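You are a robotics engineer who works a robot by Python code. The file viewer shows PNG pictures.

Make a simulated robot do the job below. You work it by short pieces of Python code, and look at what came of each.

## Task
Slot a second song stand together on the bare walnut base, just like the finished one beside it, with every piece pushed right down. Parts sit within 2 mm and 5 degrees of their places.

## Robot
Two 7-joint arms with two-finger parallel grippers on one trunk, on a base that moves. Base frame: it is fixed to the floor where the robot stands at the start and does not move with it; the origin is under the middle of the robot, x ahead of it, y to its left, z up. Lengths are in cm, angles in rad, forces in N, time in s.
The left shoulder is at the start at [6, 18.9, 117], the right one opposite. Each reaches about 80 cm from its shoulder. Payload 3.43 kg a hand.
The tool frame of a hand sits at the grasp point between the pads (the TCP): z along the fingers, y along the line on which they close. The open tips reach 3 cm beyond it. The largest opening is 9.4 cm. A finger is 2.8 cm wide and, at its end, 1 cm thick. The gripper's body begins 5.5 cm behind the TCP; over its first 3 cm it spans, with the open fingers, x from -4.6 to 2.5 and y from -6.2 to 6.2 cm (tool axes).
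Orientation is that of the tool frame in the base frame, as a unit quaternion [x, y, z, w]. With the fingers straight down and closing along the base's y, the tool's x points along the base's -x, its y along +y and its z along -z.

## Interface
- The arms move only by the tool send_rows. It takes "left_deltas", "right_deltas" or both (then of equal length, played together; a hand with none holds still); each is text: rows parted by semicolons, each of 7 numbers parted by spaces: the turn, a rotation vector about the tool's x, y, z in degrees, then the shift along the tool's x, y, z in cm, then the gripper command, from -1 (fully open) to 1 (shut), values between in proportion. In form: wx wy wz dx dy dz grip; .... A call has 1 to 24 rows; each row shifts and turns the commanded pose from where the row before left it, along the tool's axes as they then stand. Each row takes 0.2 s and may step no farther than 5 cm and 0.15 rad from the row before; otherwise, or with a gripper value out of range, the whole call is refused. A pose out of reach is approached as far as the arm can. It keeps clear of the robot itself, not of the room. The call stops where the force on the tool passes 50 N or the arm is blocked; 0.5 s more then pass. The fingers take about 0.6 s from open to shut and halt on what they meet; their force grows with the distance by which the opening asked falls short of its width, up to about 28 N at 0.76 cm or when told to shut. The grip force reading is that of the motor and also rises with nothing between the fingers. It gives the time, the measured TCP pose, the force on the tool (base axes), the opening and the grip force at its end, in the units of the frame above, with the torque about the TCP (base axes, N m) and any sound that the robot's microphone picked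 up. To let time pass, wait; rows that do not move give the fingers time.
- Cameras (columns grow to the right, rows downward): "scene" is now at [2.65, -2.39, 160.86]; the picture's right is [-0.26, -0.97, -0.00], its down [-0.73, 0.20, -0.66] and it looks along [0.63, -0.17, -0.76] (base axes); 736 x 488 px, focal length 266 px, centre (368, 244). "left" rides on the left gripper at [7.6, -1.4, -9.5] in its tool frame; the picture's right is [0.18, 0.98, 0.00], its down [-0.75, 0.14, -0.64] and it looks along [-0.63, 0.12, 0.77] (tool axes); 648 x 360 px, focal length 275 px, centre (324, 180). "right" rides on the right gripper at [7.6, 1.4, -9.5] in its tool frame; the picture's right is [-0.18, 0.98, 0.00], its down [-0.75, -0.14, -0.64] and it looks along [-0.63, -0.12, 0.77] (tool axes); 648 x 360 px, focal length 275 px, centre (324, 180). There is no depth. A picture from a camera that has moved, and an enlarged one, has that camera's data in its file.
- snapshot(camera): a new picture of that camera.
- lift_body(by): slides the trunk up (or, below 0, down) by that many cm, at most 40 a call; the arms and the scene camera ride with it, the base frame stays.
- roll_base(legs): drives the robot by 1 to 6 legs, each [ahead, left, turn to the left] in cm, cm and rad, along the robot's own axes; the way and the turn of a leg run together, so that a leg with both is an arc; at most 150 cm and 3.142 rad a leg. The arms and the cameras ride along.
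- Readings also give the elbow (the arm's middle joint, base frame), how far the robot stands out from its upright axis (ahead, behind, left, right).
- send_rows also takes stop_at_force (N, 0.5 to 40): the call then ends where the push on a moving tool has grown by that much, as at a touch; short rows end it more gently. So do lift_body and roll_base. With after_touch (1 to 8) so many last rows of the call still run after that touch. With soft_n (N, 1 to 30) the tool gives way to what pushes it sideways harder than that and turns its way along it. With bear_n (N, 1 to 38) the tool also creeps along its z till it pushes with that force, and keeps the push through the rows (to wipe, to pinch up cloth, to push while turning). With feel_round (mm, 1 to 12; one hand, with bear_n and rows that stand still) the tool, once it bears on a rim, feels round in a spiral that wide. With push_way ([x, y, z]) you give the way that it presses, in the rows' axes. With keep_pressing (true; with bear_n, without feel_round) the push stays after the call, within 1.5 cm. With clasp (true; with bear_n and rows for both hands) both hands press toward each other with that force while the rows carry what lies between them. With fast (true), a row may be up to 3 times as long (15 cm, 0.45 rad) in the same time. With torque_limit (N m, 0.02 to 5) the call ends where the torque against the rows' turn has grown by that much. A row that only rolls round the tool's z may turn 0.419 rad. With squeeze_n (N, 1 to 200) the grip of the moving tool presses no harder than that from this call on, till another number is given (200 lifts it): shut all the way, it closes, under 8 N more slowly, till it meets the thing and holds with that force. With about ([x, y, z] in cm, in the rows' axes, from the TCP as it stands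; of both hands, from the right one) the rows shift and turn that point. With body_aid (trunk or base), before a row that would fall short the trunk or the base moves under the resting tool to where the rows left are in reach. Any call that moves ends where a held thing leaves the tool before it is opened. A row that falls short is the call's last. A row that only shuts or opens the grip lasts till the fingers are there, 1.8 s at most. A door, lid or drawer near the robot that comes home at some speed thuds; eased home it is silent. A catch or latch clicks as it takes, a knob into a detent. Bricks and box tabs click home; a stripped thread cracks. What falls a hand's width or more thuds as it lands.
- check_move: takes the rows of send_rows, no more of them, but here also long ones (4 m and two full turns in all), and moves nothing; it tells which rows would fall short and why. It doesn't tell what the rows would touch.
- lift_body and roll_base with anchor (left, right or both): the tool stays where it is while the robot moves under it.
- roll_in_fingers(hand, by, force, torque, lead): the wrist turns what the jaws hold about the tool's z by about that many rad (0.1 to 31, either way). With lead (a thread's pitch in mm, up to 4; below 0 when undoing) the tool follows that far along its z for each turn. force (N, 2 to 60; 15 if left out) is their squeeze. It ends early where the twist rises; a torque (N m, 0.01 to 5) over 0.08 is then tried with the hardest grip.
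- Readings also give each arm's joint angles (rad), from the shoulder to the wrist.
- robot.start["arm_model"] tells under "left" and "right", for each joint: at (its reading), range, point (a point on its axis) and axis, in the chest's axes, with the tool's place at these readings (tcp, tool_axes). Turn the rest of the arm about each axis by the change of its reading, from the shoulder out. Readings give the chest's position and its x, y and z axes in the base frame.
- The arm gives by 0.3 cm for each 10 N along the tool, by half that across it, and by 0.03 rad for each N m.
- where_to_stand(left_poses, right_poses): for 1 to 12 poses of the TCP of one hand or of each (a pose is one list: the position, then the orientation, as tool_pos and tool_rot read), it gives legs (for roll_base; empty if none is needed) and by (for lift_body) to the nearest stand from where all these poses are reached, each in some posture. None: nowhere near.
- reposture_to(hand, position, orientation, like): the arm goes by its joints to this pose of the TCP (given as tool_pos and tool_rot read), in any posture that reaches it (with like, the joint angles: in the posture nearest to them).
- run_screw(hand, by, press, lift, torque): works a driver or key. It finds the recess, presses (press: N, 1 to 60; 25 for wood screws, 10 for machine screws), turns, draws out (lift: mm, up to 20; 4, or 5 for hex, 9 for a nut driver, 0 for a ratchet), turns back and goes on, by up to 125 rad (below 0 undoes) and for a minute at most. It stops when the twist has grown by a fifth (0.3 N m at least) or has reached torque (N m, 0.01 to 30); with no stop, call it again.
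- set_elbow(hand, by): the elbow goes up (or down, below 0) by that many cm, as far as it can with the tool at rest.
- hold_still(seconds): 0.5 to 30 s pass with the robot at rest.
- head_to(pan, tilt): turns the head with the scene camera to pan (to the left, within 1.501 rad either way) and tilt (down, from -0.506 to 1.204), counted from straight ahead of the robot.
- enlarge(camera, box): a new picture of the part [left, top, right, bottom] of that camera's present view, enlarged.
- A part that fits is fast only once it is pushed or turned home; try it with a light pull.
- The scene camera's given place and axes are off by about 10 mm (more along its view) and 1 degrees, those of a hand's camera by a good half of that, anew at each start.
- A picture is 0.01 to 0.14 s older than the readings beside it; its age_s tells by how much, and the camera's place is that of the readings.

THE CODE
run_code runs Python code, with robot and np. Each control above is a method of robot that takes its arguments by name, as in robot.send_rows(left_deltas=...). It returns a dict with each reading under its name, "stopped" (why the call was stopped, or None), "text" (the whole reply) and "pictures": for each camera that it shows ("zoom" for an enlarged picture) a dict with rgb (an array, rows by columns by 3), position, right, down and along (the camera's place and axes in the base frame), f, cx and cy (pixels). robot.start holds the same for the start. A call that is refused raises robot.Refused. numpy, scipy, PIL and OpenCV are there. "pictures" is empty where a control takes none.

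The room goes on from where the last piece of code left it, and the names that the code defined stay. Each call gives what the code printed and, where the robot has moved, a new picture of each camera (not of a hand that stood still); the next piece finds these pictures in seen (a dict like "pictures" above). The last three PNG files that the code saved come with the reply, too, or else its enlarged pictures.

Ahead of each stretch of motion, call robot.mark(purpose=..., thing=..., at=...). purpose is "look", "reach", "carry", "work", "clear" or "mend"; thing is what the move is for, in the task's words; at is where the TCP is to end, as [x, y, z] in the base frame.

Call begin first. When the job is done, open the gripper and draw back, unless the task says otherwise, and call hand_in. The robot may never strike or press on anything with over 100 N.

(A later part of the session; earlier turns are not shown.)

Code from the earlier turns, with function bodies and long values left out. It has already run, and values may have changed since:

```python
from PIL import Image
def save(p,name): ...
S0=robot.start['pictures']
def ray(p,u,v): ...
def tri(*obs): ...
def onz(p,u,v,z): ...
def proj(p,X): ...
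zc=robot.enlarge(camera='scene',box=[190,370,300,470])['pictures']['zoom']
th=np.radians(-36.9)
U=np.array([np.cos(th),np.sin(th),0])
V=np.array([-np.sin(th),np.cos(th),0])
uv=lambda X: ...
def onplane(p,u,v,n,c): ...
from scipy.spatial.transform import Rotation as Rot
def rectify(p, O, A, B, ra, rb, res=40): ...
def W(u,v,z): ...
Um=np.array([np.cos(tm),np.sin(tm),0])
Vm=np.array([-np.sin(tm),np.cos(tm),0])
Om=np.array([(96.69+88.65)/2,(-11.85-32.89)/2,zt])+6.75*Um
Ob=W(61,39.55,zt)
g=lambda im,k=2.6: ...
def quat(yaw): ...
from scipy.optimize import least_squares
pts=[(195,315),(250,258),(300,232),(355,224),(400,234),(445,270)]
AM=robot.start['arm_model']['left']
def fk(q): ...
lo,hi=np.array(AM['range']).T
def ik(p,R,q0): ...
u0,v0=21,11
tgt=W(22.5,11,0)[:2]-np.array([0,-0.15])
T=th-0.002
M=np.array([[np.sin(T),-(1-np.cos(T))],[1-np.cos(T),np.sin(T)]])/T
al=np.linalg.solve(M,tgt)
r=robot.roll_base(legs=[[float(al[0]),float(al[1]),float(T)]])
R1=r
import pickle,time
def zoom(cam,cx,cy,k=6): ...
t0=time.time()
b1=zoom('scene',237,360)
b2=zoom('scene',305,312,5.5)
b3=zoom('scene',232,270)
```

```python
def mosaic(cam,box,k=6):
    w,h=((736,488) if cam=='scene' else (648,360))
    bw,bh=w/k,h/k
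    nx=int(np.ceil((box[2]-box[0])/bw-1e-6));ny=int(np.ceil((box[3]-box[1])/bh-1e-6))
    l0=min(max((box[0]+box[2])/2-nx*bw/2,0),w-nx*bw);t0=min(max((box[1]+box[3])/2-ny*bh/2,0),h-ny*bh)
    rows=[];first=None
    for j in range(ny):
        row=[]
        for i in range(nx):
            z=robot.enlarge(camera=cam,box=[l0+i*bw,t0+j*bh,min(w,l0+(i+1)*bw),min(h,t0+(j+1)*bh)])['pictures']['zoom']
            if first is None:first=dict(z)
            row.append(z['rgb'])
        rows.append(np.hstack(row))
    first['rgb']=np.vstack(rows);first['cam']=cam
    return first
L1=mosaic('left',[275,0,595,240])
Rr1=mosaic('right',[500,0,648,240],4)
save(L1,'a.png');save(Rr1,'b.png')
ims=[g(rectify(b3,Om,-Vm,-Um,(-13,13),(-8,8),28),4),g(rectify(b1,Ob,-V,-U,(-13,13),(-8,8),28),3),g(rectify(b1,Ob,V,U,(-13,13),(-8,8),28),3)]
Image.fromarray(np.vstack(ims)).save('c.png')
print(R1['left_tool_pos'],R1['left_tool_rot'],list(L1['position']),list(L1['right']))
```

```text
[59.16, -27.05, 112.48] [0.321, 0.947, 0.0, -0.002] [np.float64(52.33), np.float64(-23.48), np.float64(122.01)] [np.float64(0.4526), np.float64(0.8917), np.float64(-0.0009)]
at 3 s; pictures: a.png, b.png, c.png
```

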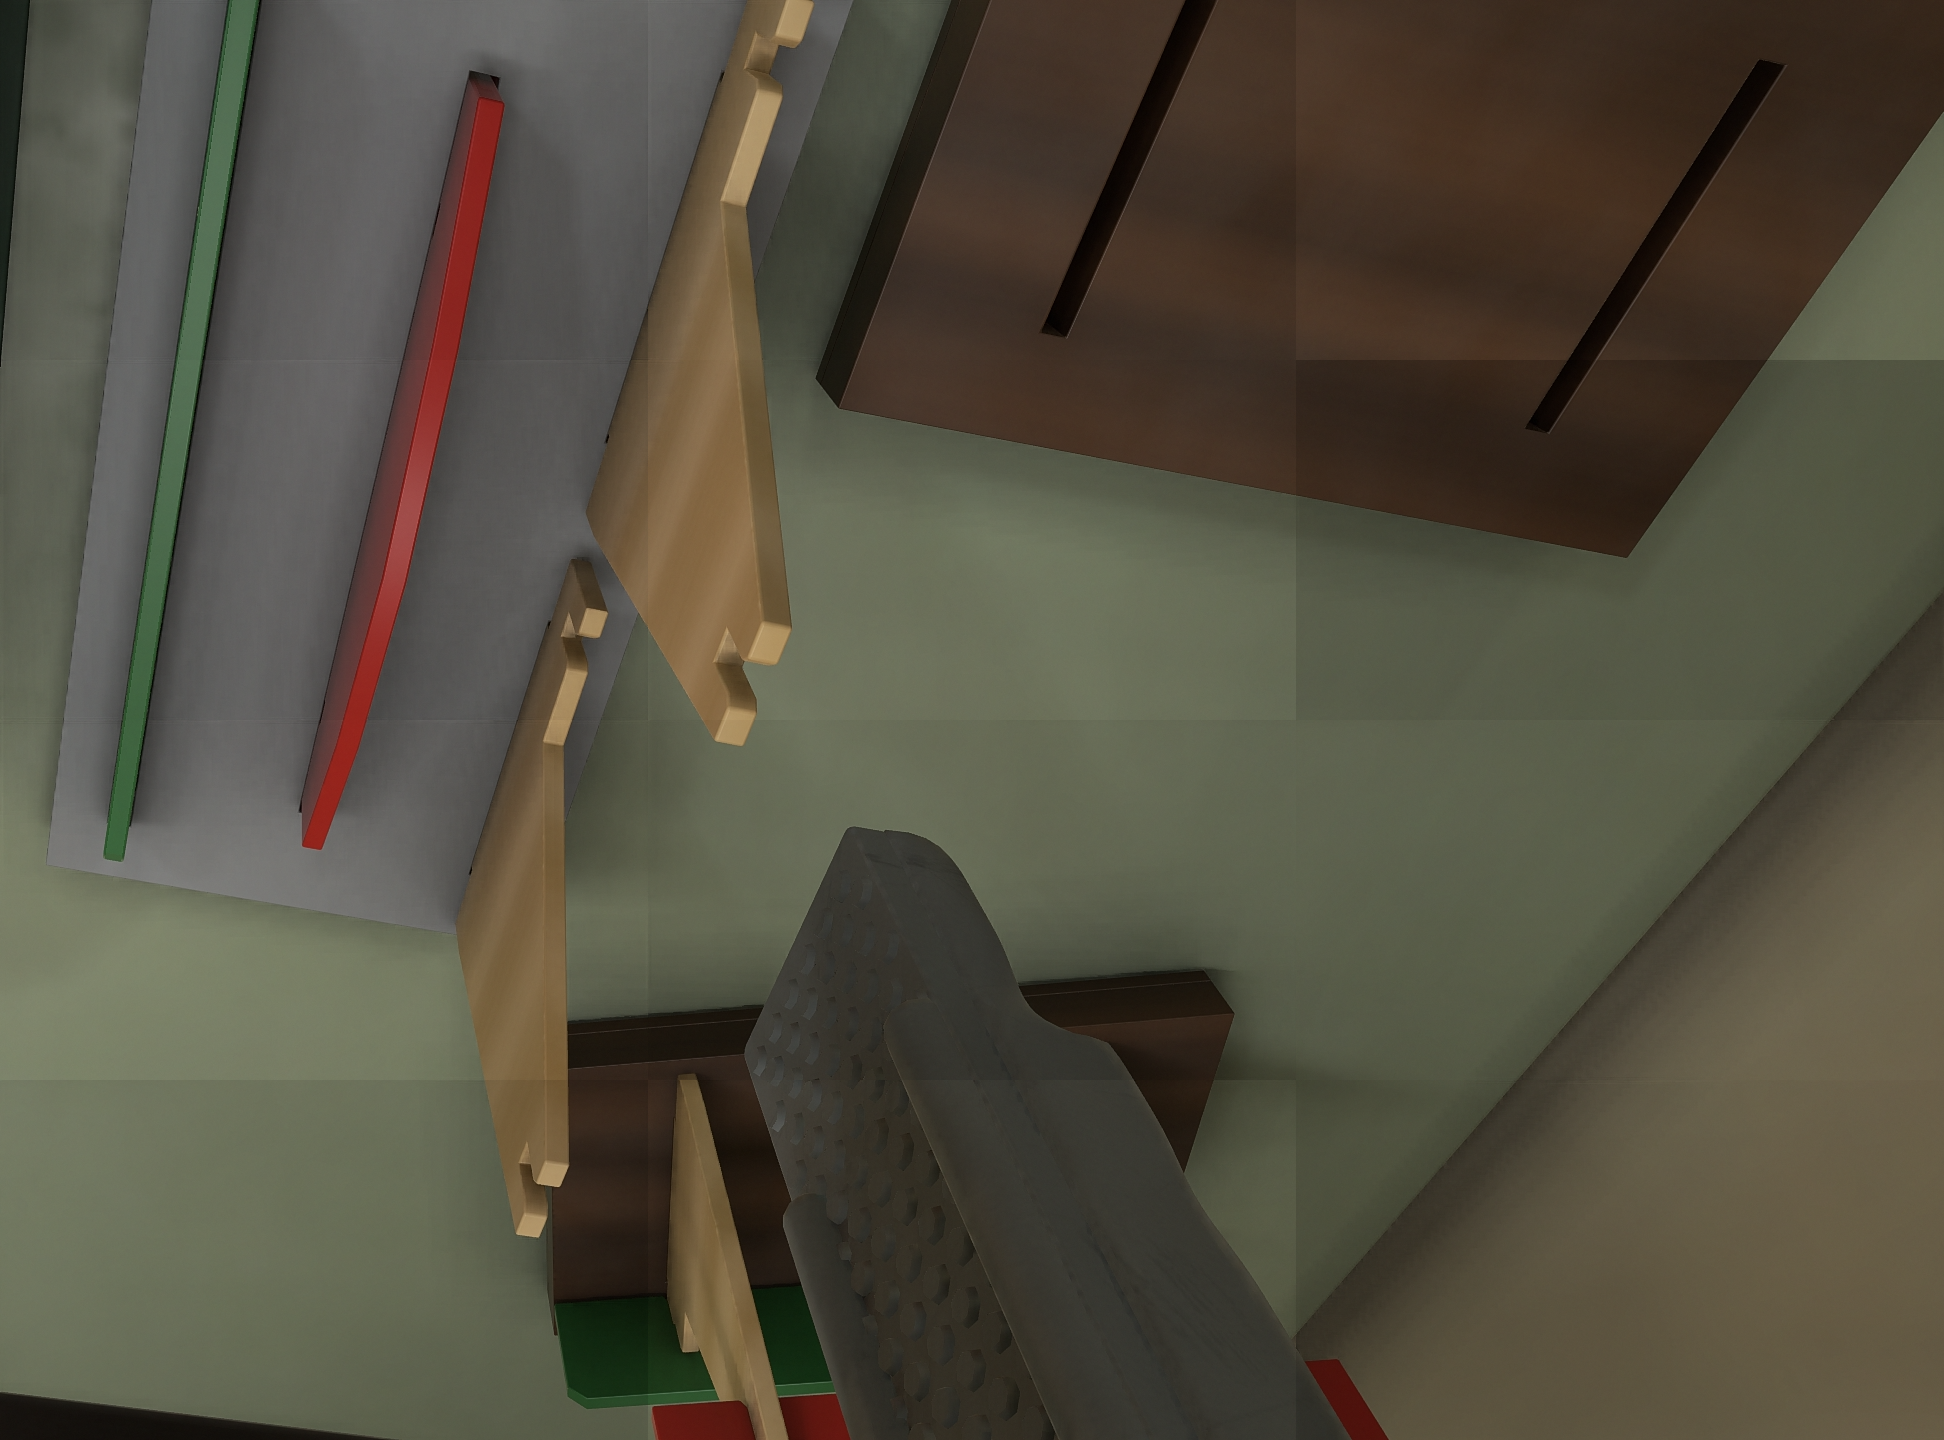

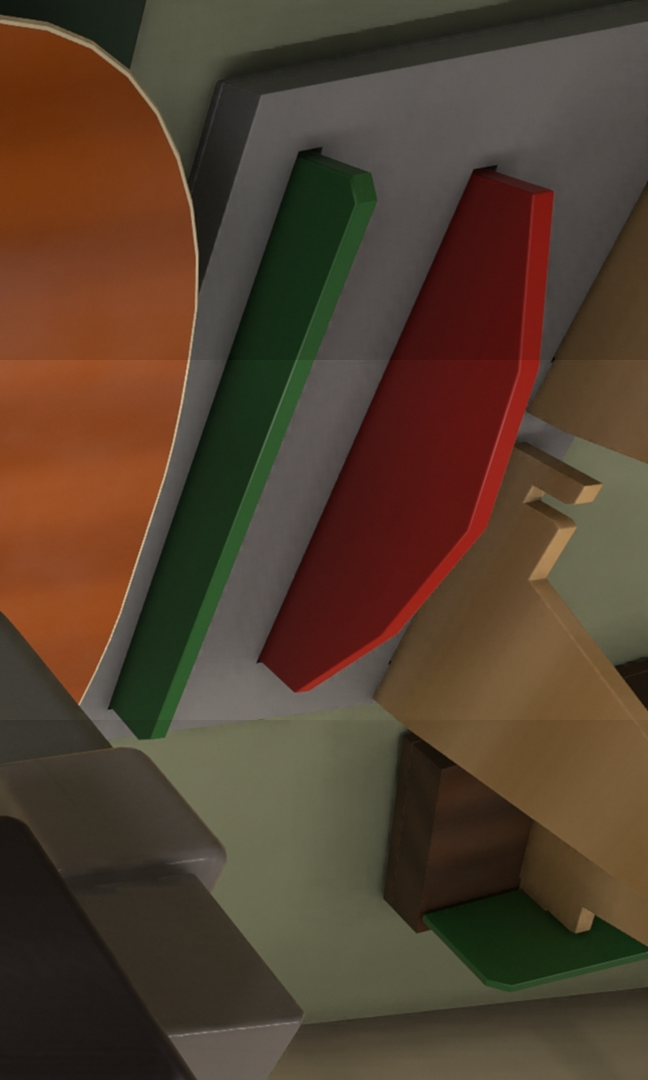

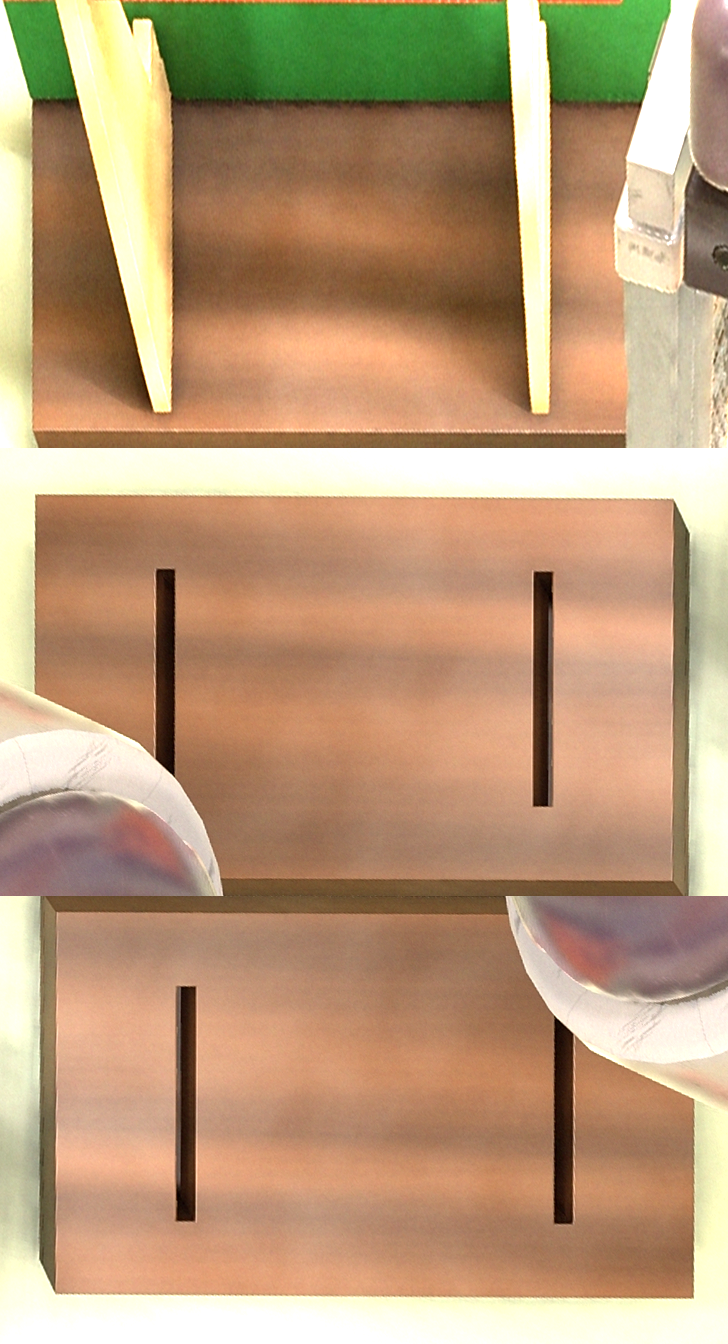

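```python
def Rz(a): return Rot.from_rotvec([0,0,a]).as_matrix()
RW=Rz(th)  # uv -> base
def camadj(p,d):
    # d: shift (cm) and turn (rad) in the camera's own axes
    C=np.c_[p['right'],p['down'],p['along']]
    u_,s_,vt=np.linalg.svd(C);C=u_@vt
    q=dict(p);q['position']=np.array(p['position'])+C@d[:3]
    C2=C@Rot.from_rotvec(d[3:]).as_matrix();q['right'],q['down'],q['along']=C2.T
    return q
class Par:
    def __init__(s): s.v={};s.sd={};s.m={}
    def add(s,n,v,sd):
        s.v[n]=np.atleast_1d(np.array(v,float));s.m[n]=s.v[n].copy();s.sd[n]=np.broadcast_to(np.array(sd,float),s.v[n].shape).copy()
    def __getitem__(s,n):
        x=s.v[n];return x[0] if len(x)==1 else x
    def solve(s,fun,names=None,loss='soft_l1',**kw):
        names=names or list(s.v)
        def put(x):
            i=0
            for n in names:k=len(s.v[n]);s.v[n]=x[i:i+k].copy();i+=k
        def f(x):
            put(x);return np.concatenate([fun()]+[(s.v[n]-s.m[n])/s.sd[n] for n in names])
        r=least_squares(f,np.concatenate([s.v[n] for n in names]),loss=loss,x_scale='jac',**kw);put(r.x)
        cov=np.linalg.inv(r.jac.T@r.jac);e=np.sqrt(np.diag(cov));s.err=getattr(s,'err',{});i=0
        for n in names:k=len(s.v[n]);s.err[n]=e[i:i+k];i+=k
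        s.cov=cov;s.names=names
        return r
    def show(s,names=None):
        for n in names or s.names: print(n,np.array2string(s.v[n],precision=4),'+-',np.array2string(s.err[n],precision=4))
def place(pose,X):
    # pose: u,v,z,rx,ry,rz in the table's axes
    return (np.array(X,float)@(Rz(pose[5])@Rot.from_rotvec([pose[3],pose[4],0]).as_matrix()).T+pose[:3])@RW.T
P=Par()
P.add('cs',np.zeros(6),[.7,.7,1.2,.012,.012,.012]);P.add('cl',np.zeros(6),[.35,.35,.6,.007,.007,.007]);P.add('cr',np.zeros(6),[.35,.35,.6,.007,.007,.007])
P.add('zt',78.72,2);P.add('base',[61,39.55,0],[3,3,.1]);P.add('rack',[71.6,17.7,0],[3,3,.1])
for n,v in dict(bu=6.8,bv=11.35,bh=2.1,su=4.16,sv=6.68,sw=.34,ru=13.5,rv=7.7,t=.3,L=6,H=14.2,sT=3.4,sJ=-2,hS=3,rL=10.3,rE=2.5,rA=5.5,gL=10.8,gH=3).items():P.add(n,v,2)
P.add('s1',[65,23.3,0,0],[3,3,.03,.03]);P.add('s2',[78,23.3,0,0],[3,3,.03,.03]);P.add('rd',[71.6,17.7,0,0],[3,3,.03,.03]);P.add('gr',[71.6,12.2,0,0],[3,3,.03,.03])
def pose_of(n):
    x=P[n]
    if len(x)==3:return np.array([x[0],x[1],P['zt'],0,0,x[2]])
    if len(x)==4:return np.array([x[0],x[1],P['zt'],x[2],0,x[3]])
    return x
OBS=[]
def ob(obj,expr,**views):
    for k,q in views.items():OBS.append((obj,compile(expr,'e','eval'),k,np.array(q,float),expr))
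ob('base','bu,bv,0',b1=(244,338),L1=(1627,557));ob('base','bu,-bv,0',b1=(1161,111),L1=(839,408));ob('base','-bu,-bv,0',b1=(1185,637))
ob('base','-bu,-bv,-bh',b1=(1210,664));ob('base','bu,-bv,-bh',b1=(1185,147),L1=(816,378))
ob('base','su,-sv+sw,0',b1=(968,253),L1=(1066,338));ob('base','su,-sv-sw,0',b1=(996,246),L1=(1040,333));ob('base','-su,-sv+sw,0',b1=(969,584));ob('base','-su,-sv-sw,0',b1=(1000,576))
ob('base','su,sv+sw,0',b1=(414,393),L1=(1549,434));ob('base','su,sv-sw,0',b1=(443,386),L1=(1524,429));ob('base','-su,sv+sw,0',L1=(1787,65));ob('base','-su,sv-sw,0',L1=(1760,59))
ob('rack','-ru,rv,0',b2=(503,947));ob('rack','-ru,-rv,0',b2=(1059,813),Rr1=(260,95));ob('rack','-ru,-rv,-bh',b2=(1064,838),Rr1=(219,82));ob('rack','ru,-rv,0',b2=(932,55),L1=(47,863))
ob('s1','L,t,H',b2=(415,295),L1=(743,746));ob('s1','L,-t,H',b2=(438,290),L1=(715,740));ob('s1','sT,t,H',b2=(417,378),L1=(791,628));ob('s1','sT,-t,H',b2=(441,373),L1=(762,622))
ob('s1','sJ,t,hS',b2=(533,734),L1=(746,206));ob('s1','sJ,-t,hS',b2=(555,729),L1=(722,201));ob('s1','-L,t,hS',b2=(540,874));ob('s1','-L,-t,hS',b2=(564,868));ob('s1','-L,t,0',b2=(566,916));ob('s1','-L,-t,0',b2=(587,910));ob('s1','L,-t,0',b2=(564,510),L1=(586,513),Rr1=(527,411))
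ob('s2','sJ,t,hS',b2=(512,311),L1=(563,745),Rr1=(547,577));ob('s2','sJ,-t,hS',b2=(531,307),L1=(544,741),Rr1=(530,581));ob('s2','-L,t,hS',b2=(518,425),L1=(607,612),Rr1=(602,483));ob('s2','-L,-t,hS',b2=(538,420),L1=(586,608),Rr1=(586,486))
ob('s2','-L,-t,0',b2=(561,469),L1=(572,558),Rr1=(519,446));ob('s2','sT,-t,H',L1=(545,1160));ob('s2','sT,t,H',L1=(569,1165));ob('s2','L,-t,H',L1=(516,1233));ob('s2','L,t,H',L1=(539,1237));ob('s2','L,-t,0',L1=(456,920),Rr1=(374,700))
ob('rd','-rL,t,rE',b2=(748,726),L1=(504,103),Rr1=(553,190));ob('rd','-rL,-t,rE',b2=(769,721),L1=(479,98),Rr1=(534,194));ob('rd','rL,t,rE',b2=(693,152),L1=(321,850),Rr1=(308,690));ob('rd','rL,-t,rE',b2=(710,149),L1=(302,846),Rr1=(296,692));ob('rd','0,-t,rA',Rr1=(470,531));ob('rd','0,t,rA',Rr1=(486,529))
ob('gr','-gL,t,gH',b2=(953,702),Rr1=(377,201));ob('gr','-gL,-t,gH',b2=(972,698),Rr1=(357,205));ob('gr','gL,t,gH',L1=(123,861),Rr1=(164,738));ob('gr','gL,-t,gH',L1=(104,858),Rr1=(147,739))
VW={'b1':(b1,'cs',2),'b2':(b2,'cs',2),'L1':(L1,'cl',1),'Rr1':(Rr1,'cr',1)}
def res0():
    env={n:P[n] for n in P.v};cams={k:camadj(p,P[c]) for k,(p,c,s) in VW.items()}
    return np.concatenate([(proj(cams[k],place(pose_of(o),eval(e,{},env)))-q/VW[k][2]) for o,e,k,q,_ in OBS])
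r=P.solve(res0);P.show();e=res0().reshape(-1,2);print(np.sqrt((e**2).mean()))
for o,x in zip(OBS,e):
    if abs(x).max()>2:print(o[0],o[4],o[2],x)
```

```text
cs [-1.0339 -0.8634  0.9261 -0.023   0.0061 -0.0189] +- [0.4722 0.4758 0.8201 0.0047 0.0062 0.0049]
cl [-0.0121  0.2121  0.2161  0.0372  0.0112 -0.0005] +- [0.3045 0.3517 0.4406 0.0038 0.0055 0.0048]
cr [-0.1755 -0.2939 -0.1547  0.0027  0.0085  0.0026] +- [0.3737 0.3756 0.4468 0.0047 0.0072 0.0054]
zt [78.7178] +- [0.8024]
base [58.8618 39.5748  0.0042] +- [0.4666 0.6593 0.006 ]
rack [69.6156 17.6922 -0.0155] +- [0.5215 0.4025 0.0065]
bu [6.6352] +- [0.1083]
bv [11.1747] +- [0.1842]
bh [2.3099] +- [0.0923]
su [4.1107] +- [0.0669]
sv [6.6286] +- [0.1107]
sw [0.3478] +- [0.0135]
ru [12.8076] +- [0.2044]
rv [7.6019] +- [0.1245]
t [0.2781] +- [0.0073]
L [5.7596] +- [0.0943]
H [14.0092] +- [0.2312]
sT [3.3092] +- [0.0609]
sJ [-1.9062] +- [0.0413]
hS [3.0082] +- [0.0755]
rL [9.448] +- [0.1492]
rE [1.9893] +- [0.0943]
rA [5.3865] +- [0.1315]
gL [10.4332] +- [0.1634]
gH [2.5444] +- [0.1315]
s1 [63.1244 23.2502 -0.0365 -0.0358] +- [0.4581 0.4444 0.0049 0.0072]
s2 [76.3619 22.9358 -0.0245 -0.0317] +- [0.601  0.4636 0.0048 0.007 ]
rd [69.8598 17.6788  0.0242 -0.0247] +- [0.519  0.4    0.018  0.0062]
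gr [69.8835 12.1251  0.0013 -0.0227] +- [0.5099 0.365  0.0282 0.0066]
2.263188892742779
base bu,bv,0 L1 [3.45 1.1 ]
base bu,-bv,-bh L1 [0.76 3.29]
base -su,sv+sw,0 L1 [-9.3  -0.18]
base -su,sv-sw,0 L1 [-9.55 -0.51]
rack -ru,-rv,0 Rr1 [4.58 0.07]
rack -ru,-rv,-bh Rr1 [-2.54 -1.67]
rack ru,-rv,0 b2 [-0.74  2.49]
s1 L,-t,H L1 [-0.67  2.03]
s1 sJ,-t,hS L1 [ 0.08 -2.67]
s1 -L,t,0 b2 [ 0.73 -2.59]
s1 -L,-t,0 b2 [ 0.54 -2.01]
s1 L,-t,0 b2 [2.83 4.24]
s1 L,-t,0 L1 [  0.52 -16.01]
s1 L,-t,0 Rr1 [ 5.21 -7.96]
s2 sJ,t,hS Rr1 [-2.51  2.04]
s2 -L,t,hS L1 [ 3.63 -2.43]
s2 -L,-t,hS L1 [ 3.74 -2.66]
s2 -L,-t,0 L1 [-1.09  3.58]
s2 -L,-t,0 Rr1 [-7.61  1.32]
s2 sT,-t,H L1 [ 1.23 -2.43]
s2 sT,t,H L1 [-0.01 -4.07]
s2 L,-t,0 Rr1 [ 1.28 -5.77]
rd rL,-t,rE Rr1 [-2.16 -0.62]
rd 0,t,rA Rr1 [ 2.24 -0.49]
gr gL,-t,gH Rr1 [2.65 0.68]
at 3 s; pictures: none, as the robot has not moved
```

```python
def camadj(p,d,k=(0,0)):
    C=np.c_[p['right'],p['down'],p['along']]
    u_,s_,vt=np.linalg.svd(C);C=u_@vt
    q=dict(p);q['position']=np.array(p['position'])+C@d[:3]
    C2=C@Rot.from_rotvec(d[3:]).as_matrix();q['right'],q['down'],q['along']=C2.T
    q['k1']=k[0];q['f']=p['f']*(1+k[1])
    return q
def proj(p,X):
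    d=np.array(X,float)-p['position'];w=d@p['along'];x=d@p['right']/w;y=d@p['down']/w
    s=1+p.get('k1',0)*(x*x+y*y)
    return np.stack([p['cx']+p['f']*x*s,p['cy']+p['f']*y*s],-1)
def ray(p,u,v):
    xd=(u-p['cx'])/p['f'];yd=(v-p['cy'])/p['f'];x,y=xd,yd
    for _ in range(12):
        s=1+p.get('k1',0)*(x*x+y*y);x,y=xd/s,yd/s
    d=np.array(p['along'])+np.array(p['right'])*x+np.array(p['down'])*y
    return np.array(p['position'],float),d/np.linalg.norm(d)
for c in ('cs','cl','cr'):P.add(c+'k',[0,0],[.1,.01])
P.add('sB',5.7,2)
for i,o in enumerate(OBS):
    if o[4] in('L,t,H','L,-t,H'):
        e='sB'+o[4][1:];OBS[i]=(o[0],compile(e,'e','eval'),o[2],o[3],e)
def res0():
    env={n:P[n] for n in P.v};cams={k:camadj(p,P[c],P[c+'k']) for k,(p,c,s) in VW.items()}
    return np.concatenate([(proj(cams[k],place(pose_of(o),eval(e,{},env)))-q/VW[k][2]) for o,e,k,q,_ in OBS])
r=P.solve(res0);P.show();e=res0().reshape(-1,2);print(np.sqrt((e**2).mean()))
for o,x in zip(OBS,e):
    if abs(x).max()>2:print(o[0],o[4],o[2],x)
```

```text
cs [-0.4269  0.1719  0.6133 -0.0009 -0.0025 -0.0096] +- [0.432  0.4265 0.9284 0.0044 0.0052 0.0045]
cl [ 0.1139 -0.2725  0.2102 -0.0036  0.0049 -0.0018] +- [0.3141 0.3738 0.4938 0.0043 0.0049 0.0048]
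cr [-0.1779  0.5488 -0.3601 -0.005  -0.0027  0.0028] +- [0.3727 0.4811 0.5408 0.005  0.0057 0.0053]
zt [78.135] +- [0.8404]
base [60.3524 40.0966  0.0039] +- [0.5    0.6975 0.0055]
rack [71.4331 17.8059 -0.0206] +- [0.5577 0.4145 0.0056]
bu [6.7819] +- [0.1092]
bv [11.3758] +- [0.1925]
bh [2.2387] +- [0.079]
su [4.1882] +- [0.0692]
sv [6.7342] +- [0.1151]
sw [0.352] +- [0.0119]
ru [13.2843] +- [0.2088]
rv [7.6838] +- [0.123]
t [0.2803] +- [0.0066]
L [6.1365] +- [0.0988]
H [15.3056] +- [0.2571]
sT [2.2079] +- [0.0922]
sJ [-2.2332] +- [0.0429]
hS [3.1919] +- [0.0659]
rL [9.7376] +- [0.1517]
rE [2.1744] +- [0.0822]
rA [5.6006] +- [0.1289]
gL [10.7508] +- [0.167]
gH [2.8128] +- [0.1298]
s1 [64.8288 23.5906  0.0018 -0.0243] +- [0.5031 0.4666 0.0046 0.0059]
s2 [78.3934 23.2899  0.0015 -0.0213] +- [0.6332 0.4789 0.0046 0.0059]
rd [71.5014 17.7937  0.002  -0.0226] +- [0.5527 0.4082 0.0161 0.0054]
gr [71.4857 12.17    0.0015 -0.0234] +- [0.5461 0.3684 0.0283 0.0056]
csk [-0.0071  0.0053] +- [0.0059 0.0094]
clk [-0.0015 -0.0006] +- [0.0036 0.0069]
crk [ 0.0042 -0.0021] +- [0.0056 0.0084]
sB [4.6431] +- [0.1122]
0.9043837950323176
rack -ru,-rv,0 Rr1 [2.74 0.85]
s1 L,-t,0 Rr1 [2.16 1.4 ]
s2 -L,t,hS Rr1 [2.16 0.63]
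s2 -L,-t,0 Rr1 [-7.32 -1.04]
s2 L,-t,0 L1 [0.31 3.46]
rd rL,-t,rE Rr1 [-2.13 -0.19]
gr gL,-t,gH Rr1 [2.23 1.09]
at 3 s; pictures: none, as the robot has not moved
```

```python
robot.mark(purpose='reach',thing='first wooden side piece in the rack',at=list(W(67.5,23.5,99)))
r=robot.roll_base(legs=[[1.0,5.5,0.0]]);print(r['text'])
R2=r
print(uv(np.array(r['left_tool_pos'])),uv(np.array(r['chest position'])))
```

```text
clock: 4.0
left_tool_pos: [63.48, -23.13, 112.48]
left_tool_rot: [0.321, 0.947, -0.002, -0.002]
left_ft_force: [1.0, 0.0, 0.9]
left_torque: [-0.01, 0.06, 0.01]
left_grip_width: 9.4
left_gripper_force: 0.1
left_joint angles: [-0.412, 0.394, -0.087, 1.873, 0.002, 0.962, 0.41]
left_elbow: [51.72, -1.93, 145.99]
right_tool_pos: [36.79, -41.39, 106.01]
right_tool_rot: [0.32, 0.947, 0.0, -0.001]
right_ft_force: [-0.6, 0.4, -0.2]
right_torque: [0.03, 0.0, -0.03]
right_grip_width: 9.4
right_gripper_force: 0.0
right_joint angles: [0.325, -0.136, 0.538, 2.091, 0.0, 0.651, -0.325]
right_elbow: [25.61, -25.51, 145.78]
trunk travel left (down, up): [-74.2, 24.8]
robot x, y, heading: [28.16, -1.21, -0.656]
stands out: [46.4, 25.3, 27.7, 33.3]
chest position: [28.57, -0.96, 116.99]
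chest axes: [[0.7949, -0.6067, -0.0013], [0.6067, 0.7949, -0.0016], [0.002, 0.0005, 1.0]]
head pan, tilt: [-0.264, 0.855]
[ 64.65  19.62 112.48] [ 23.42  16.39 116.99]
at 4 s; pictures: scene, right, left
```

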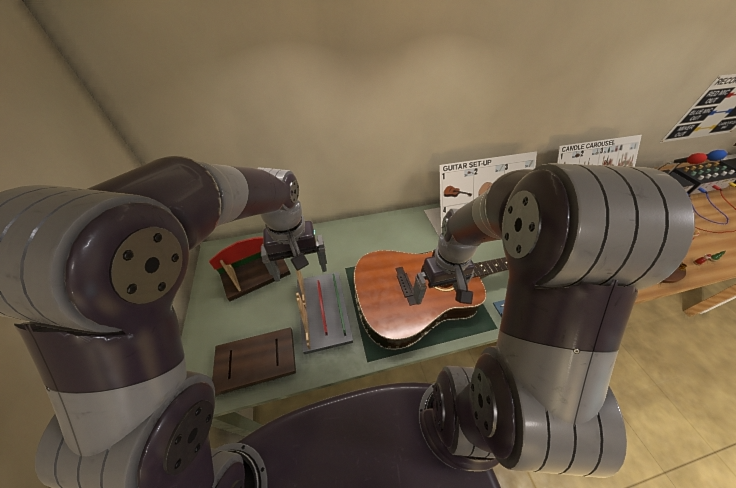

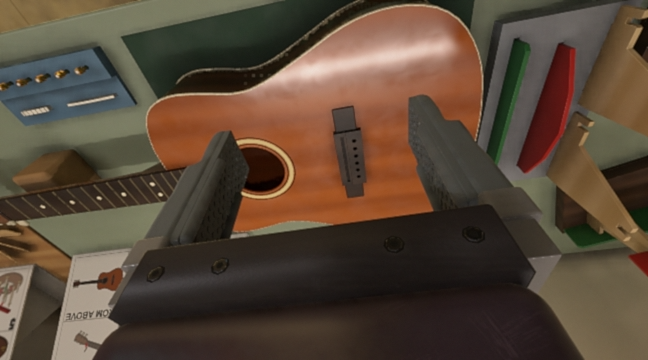

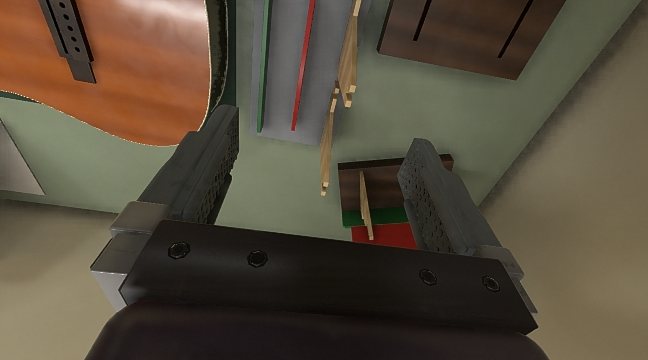

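```python
L2=mosaic('left',[240,0,560,240]);S2=mosaic('scene',[200,240,360,400]);Rr2=mosaic('right',[486,0,648,270],4)
for rr,p in ((robot.start,S0['left']),(R1,L1),(R2,L2)):
    C=np.c_[p['right'],p['down'],p['along']]
    Rt=Rot.from_quat(rr['left_tool_rot']).as_matrix()
    print(C.T@(np.array(rr['left_tool_pos'])-p['position']),Rt.T@(p['position']-np.array(rr['left_tool_pos'])));print(np.array2string(Rt.T@C,precision=4))
save(L2,'a.png');save(S2,'b.png');save(Rr2,'c.png')
```

```text
[-0.04 -0.05 12.27] [ 7.71 -1.39 -9.44]
[[ 0.1824 -0.7538 -0.6313]
 [ 0.9832  0.1398  0.1172]
 [-0.0001 -0.6421  0.7667]]
[-0.08 -0.18 12.26] [ 7.63 -1.33 -9.5 ]
[[ 0.1829 -0.7529 -0.6323]
 [ 0.9831  0.1402  0.1174]
 [ 0.0003 -0.643   0.7659]]
[-0.19 -0.18 12.41] [ 7.76 -1.29 -9.6 ]
[[ 0.1861 -0.7515 -0.633 ]
 [ 0.9826  0.142   0.1203]
 [-0.0006 -0.6443  0.7647]]
at 4 s; pictures: a.png, b.png, c.png
```

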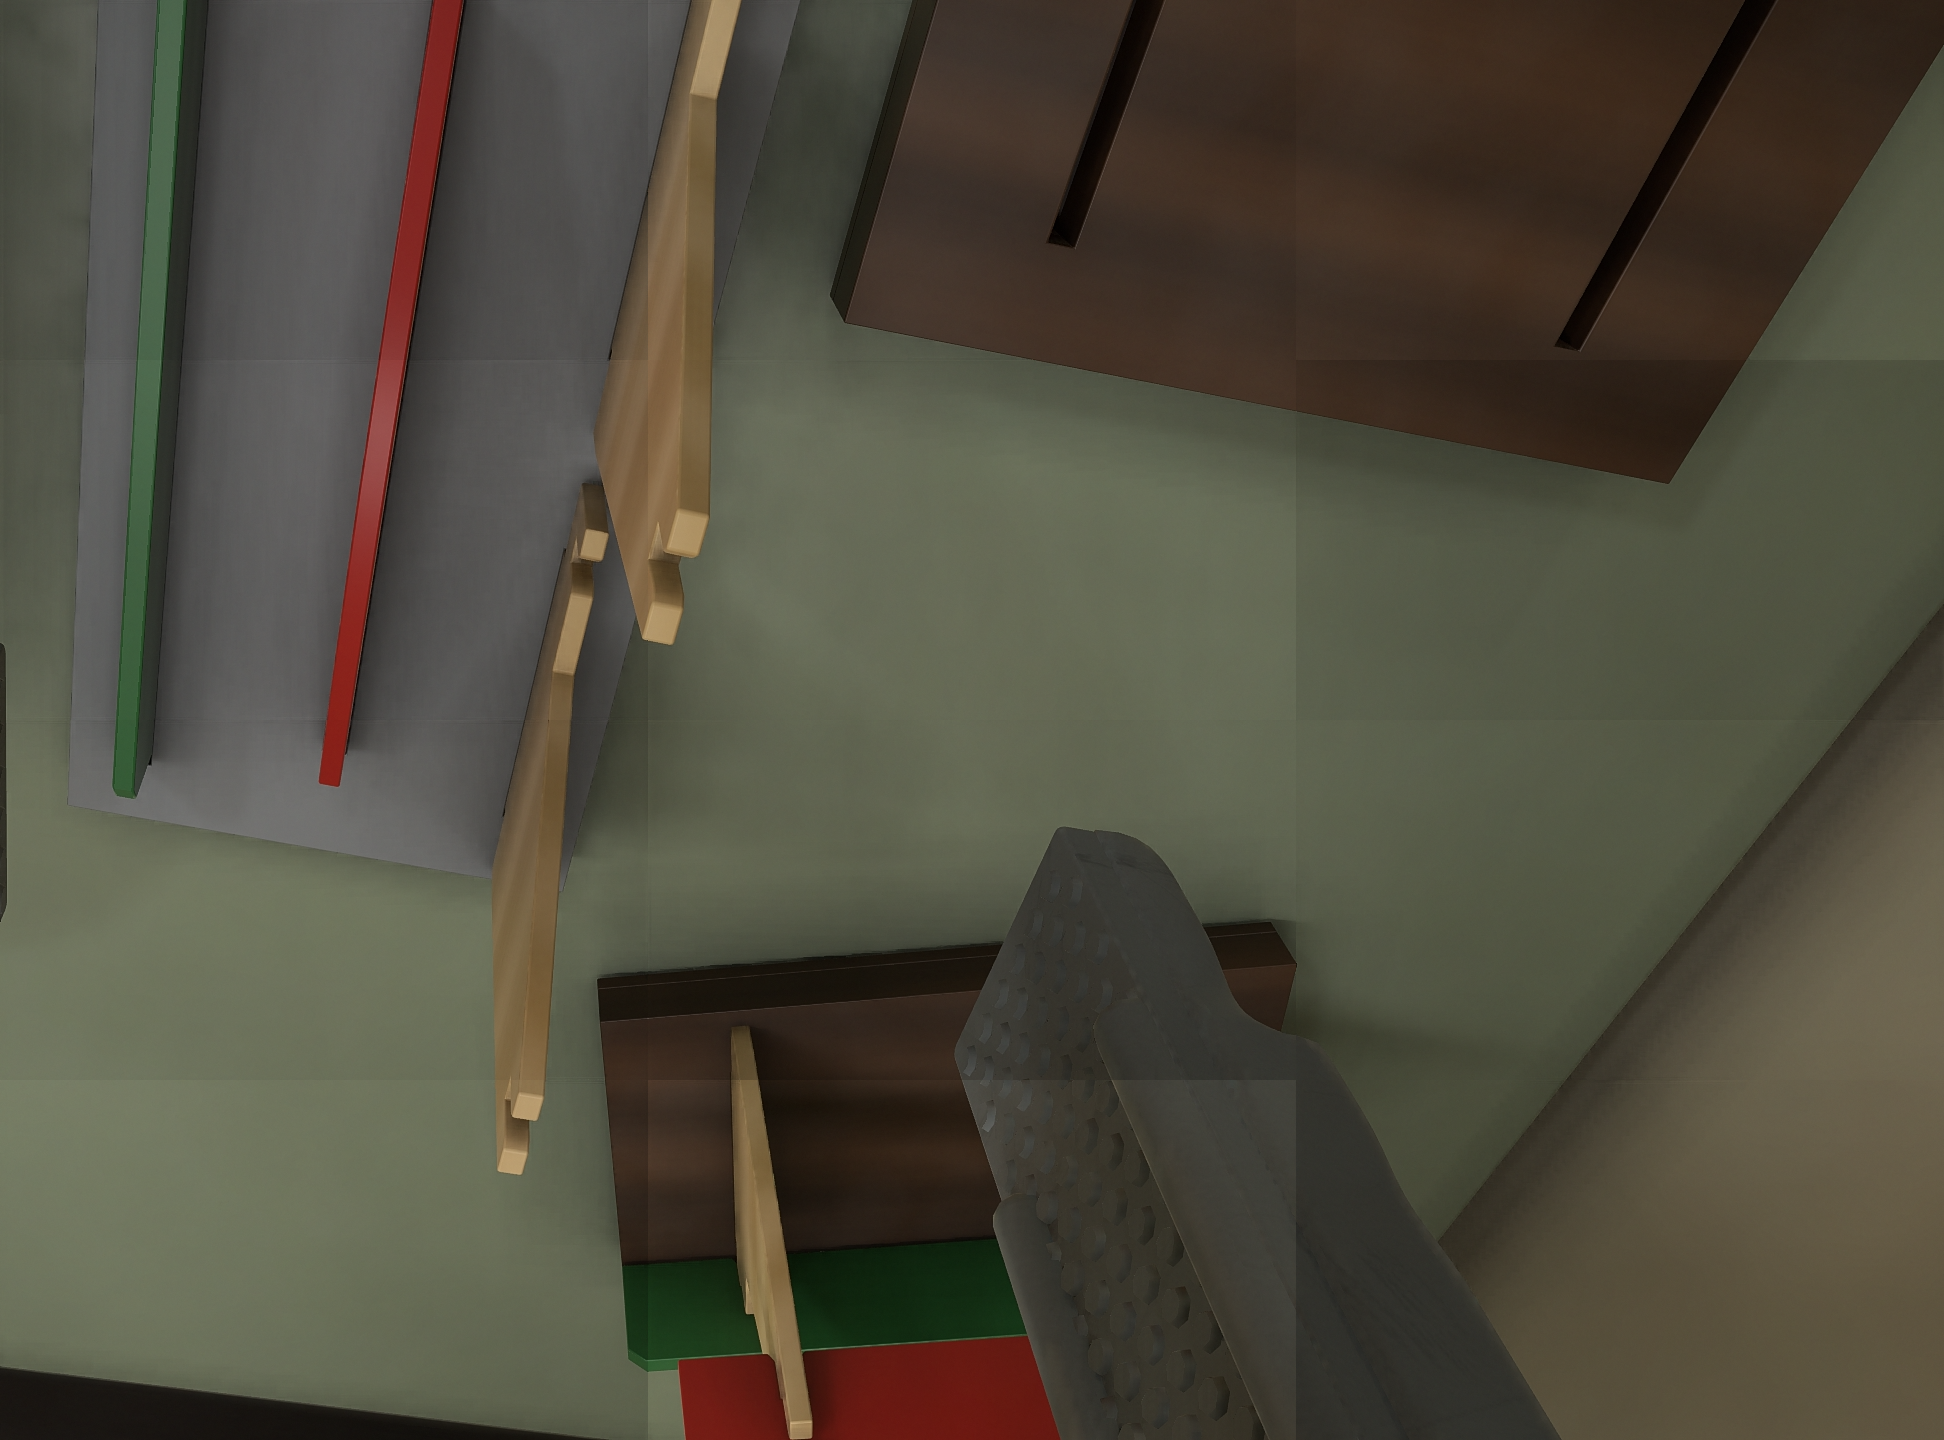

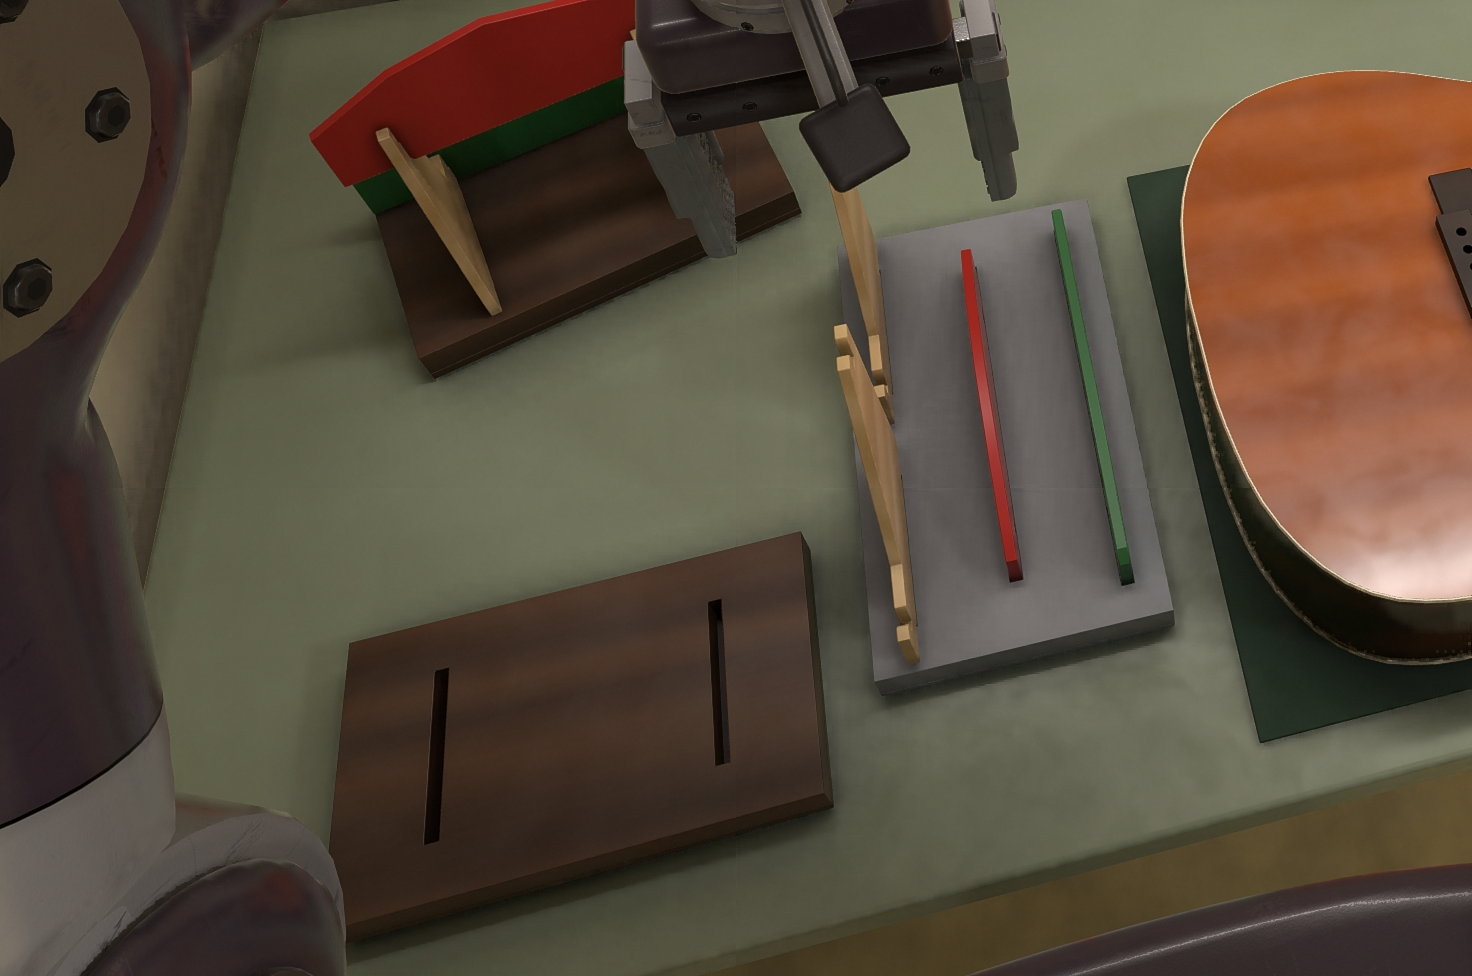

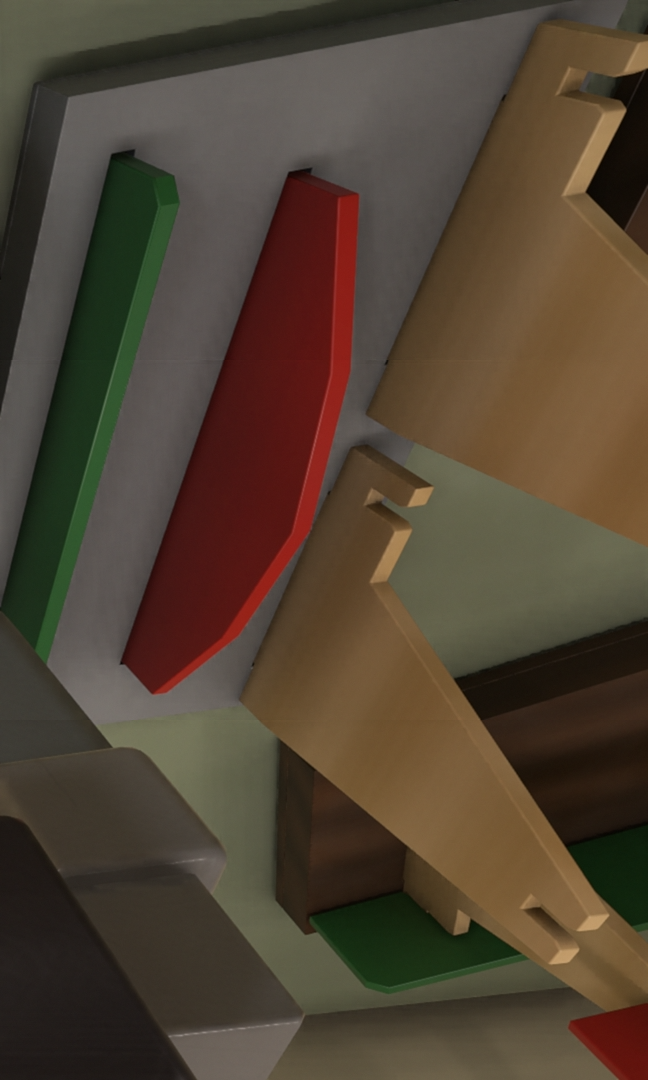

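```python
from PIL import ImageDraw
def grid(im,ra,rb,res,step=1):
    I=Image.fromarray(im);d=ImageDraw.Draw(I)
    for a in np.arange(np.ceil(ra[0]),ra[1],step):
        x=(a-ra[0])*res;d.text((x+2,2),'%g'%a,fill=(255,255,0))
        for b in np.arange(np.ceil(rb[0]),rb[1],step):
            y=(b-rb[0])*res;d.line([x-3,y,x+3,y],fill=(0,255,255));d.line([x,y-3,x,y+3],fill=(0,255,255))
    for b in np.arange(np.ceil(rb[0]),rb[1],step):d.text((2,(b-rb[0])*res+2),'%g'%(-b),fill=(255,255,0))
    return np.array(I)
def face(p,pose,y,ra,rb,res=60,k=1.5):
    O=place(pose,[0,y,0]);A=place(pose,[1,y,0])-O;B=place(pose,[0,y,-1])-O
    rb=(-rb[1],-rb[0])
    return grid(g(rectify(p,O,A,B,ra,rb,res),k),ra,rb,res)
c=camadj(Rr2,P['cr'])
Image.fromarray(np.hstack([face(c,pose_of('s2'),-.3,(-7,7),(-1,16.5)),face(c,pose_of('s1'),-.3,(-7,7),(-1,16.5))])).save('a.png')
Image.fromarray(np.vstack([face(c,pose_of('rd'),-.3,(-12.5,12.5),(-1,7),k=2),face(c,pose_of('gr'),-.3,(-12.5,12.5),(-1,4),k=2.5)])).save('b.png')
c=camadj(b3,P['cs'])
a_,b_=uv(onz(c,629/2,754/2,P['zt'])),uv(onz(c,1084/2,555/2,P['zt']));d_=a_-b_;ym=np.arctan2(-d_[0],d_[1]);cm=(a_+b_)/2+6.13*np.array([np.cos(ym),np.sin(ym),0]);print(cm,ym,np.linalg.norm(d_))
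pm=np.r_[cm,0,0,ym-np.pi/2]
Image.fromarray(np.vstack([face(c,pm,-3.42-.3,(-12.5,12.5),(10,20),k=2),face(c,pm,4.9-.3,(-12.5,12.5),(-1,6),k=2.5)])).save('c.png')
```

```text
[93.09 40.44 78.13] 0.2845404489421249 13.499319563243459
at 4 s; pictures: a.png, b.png, c.png
```

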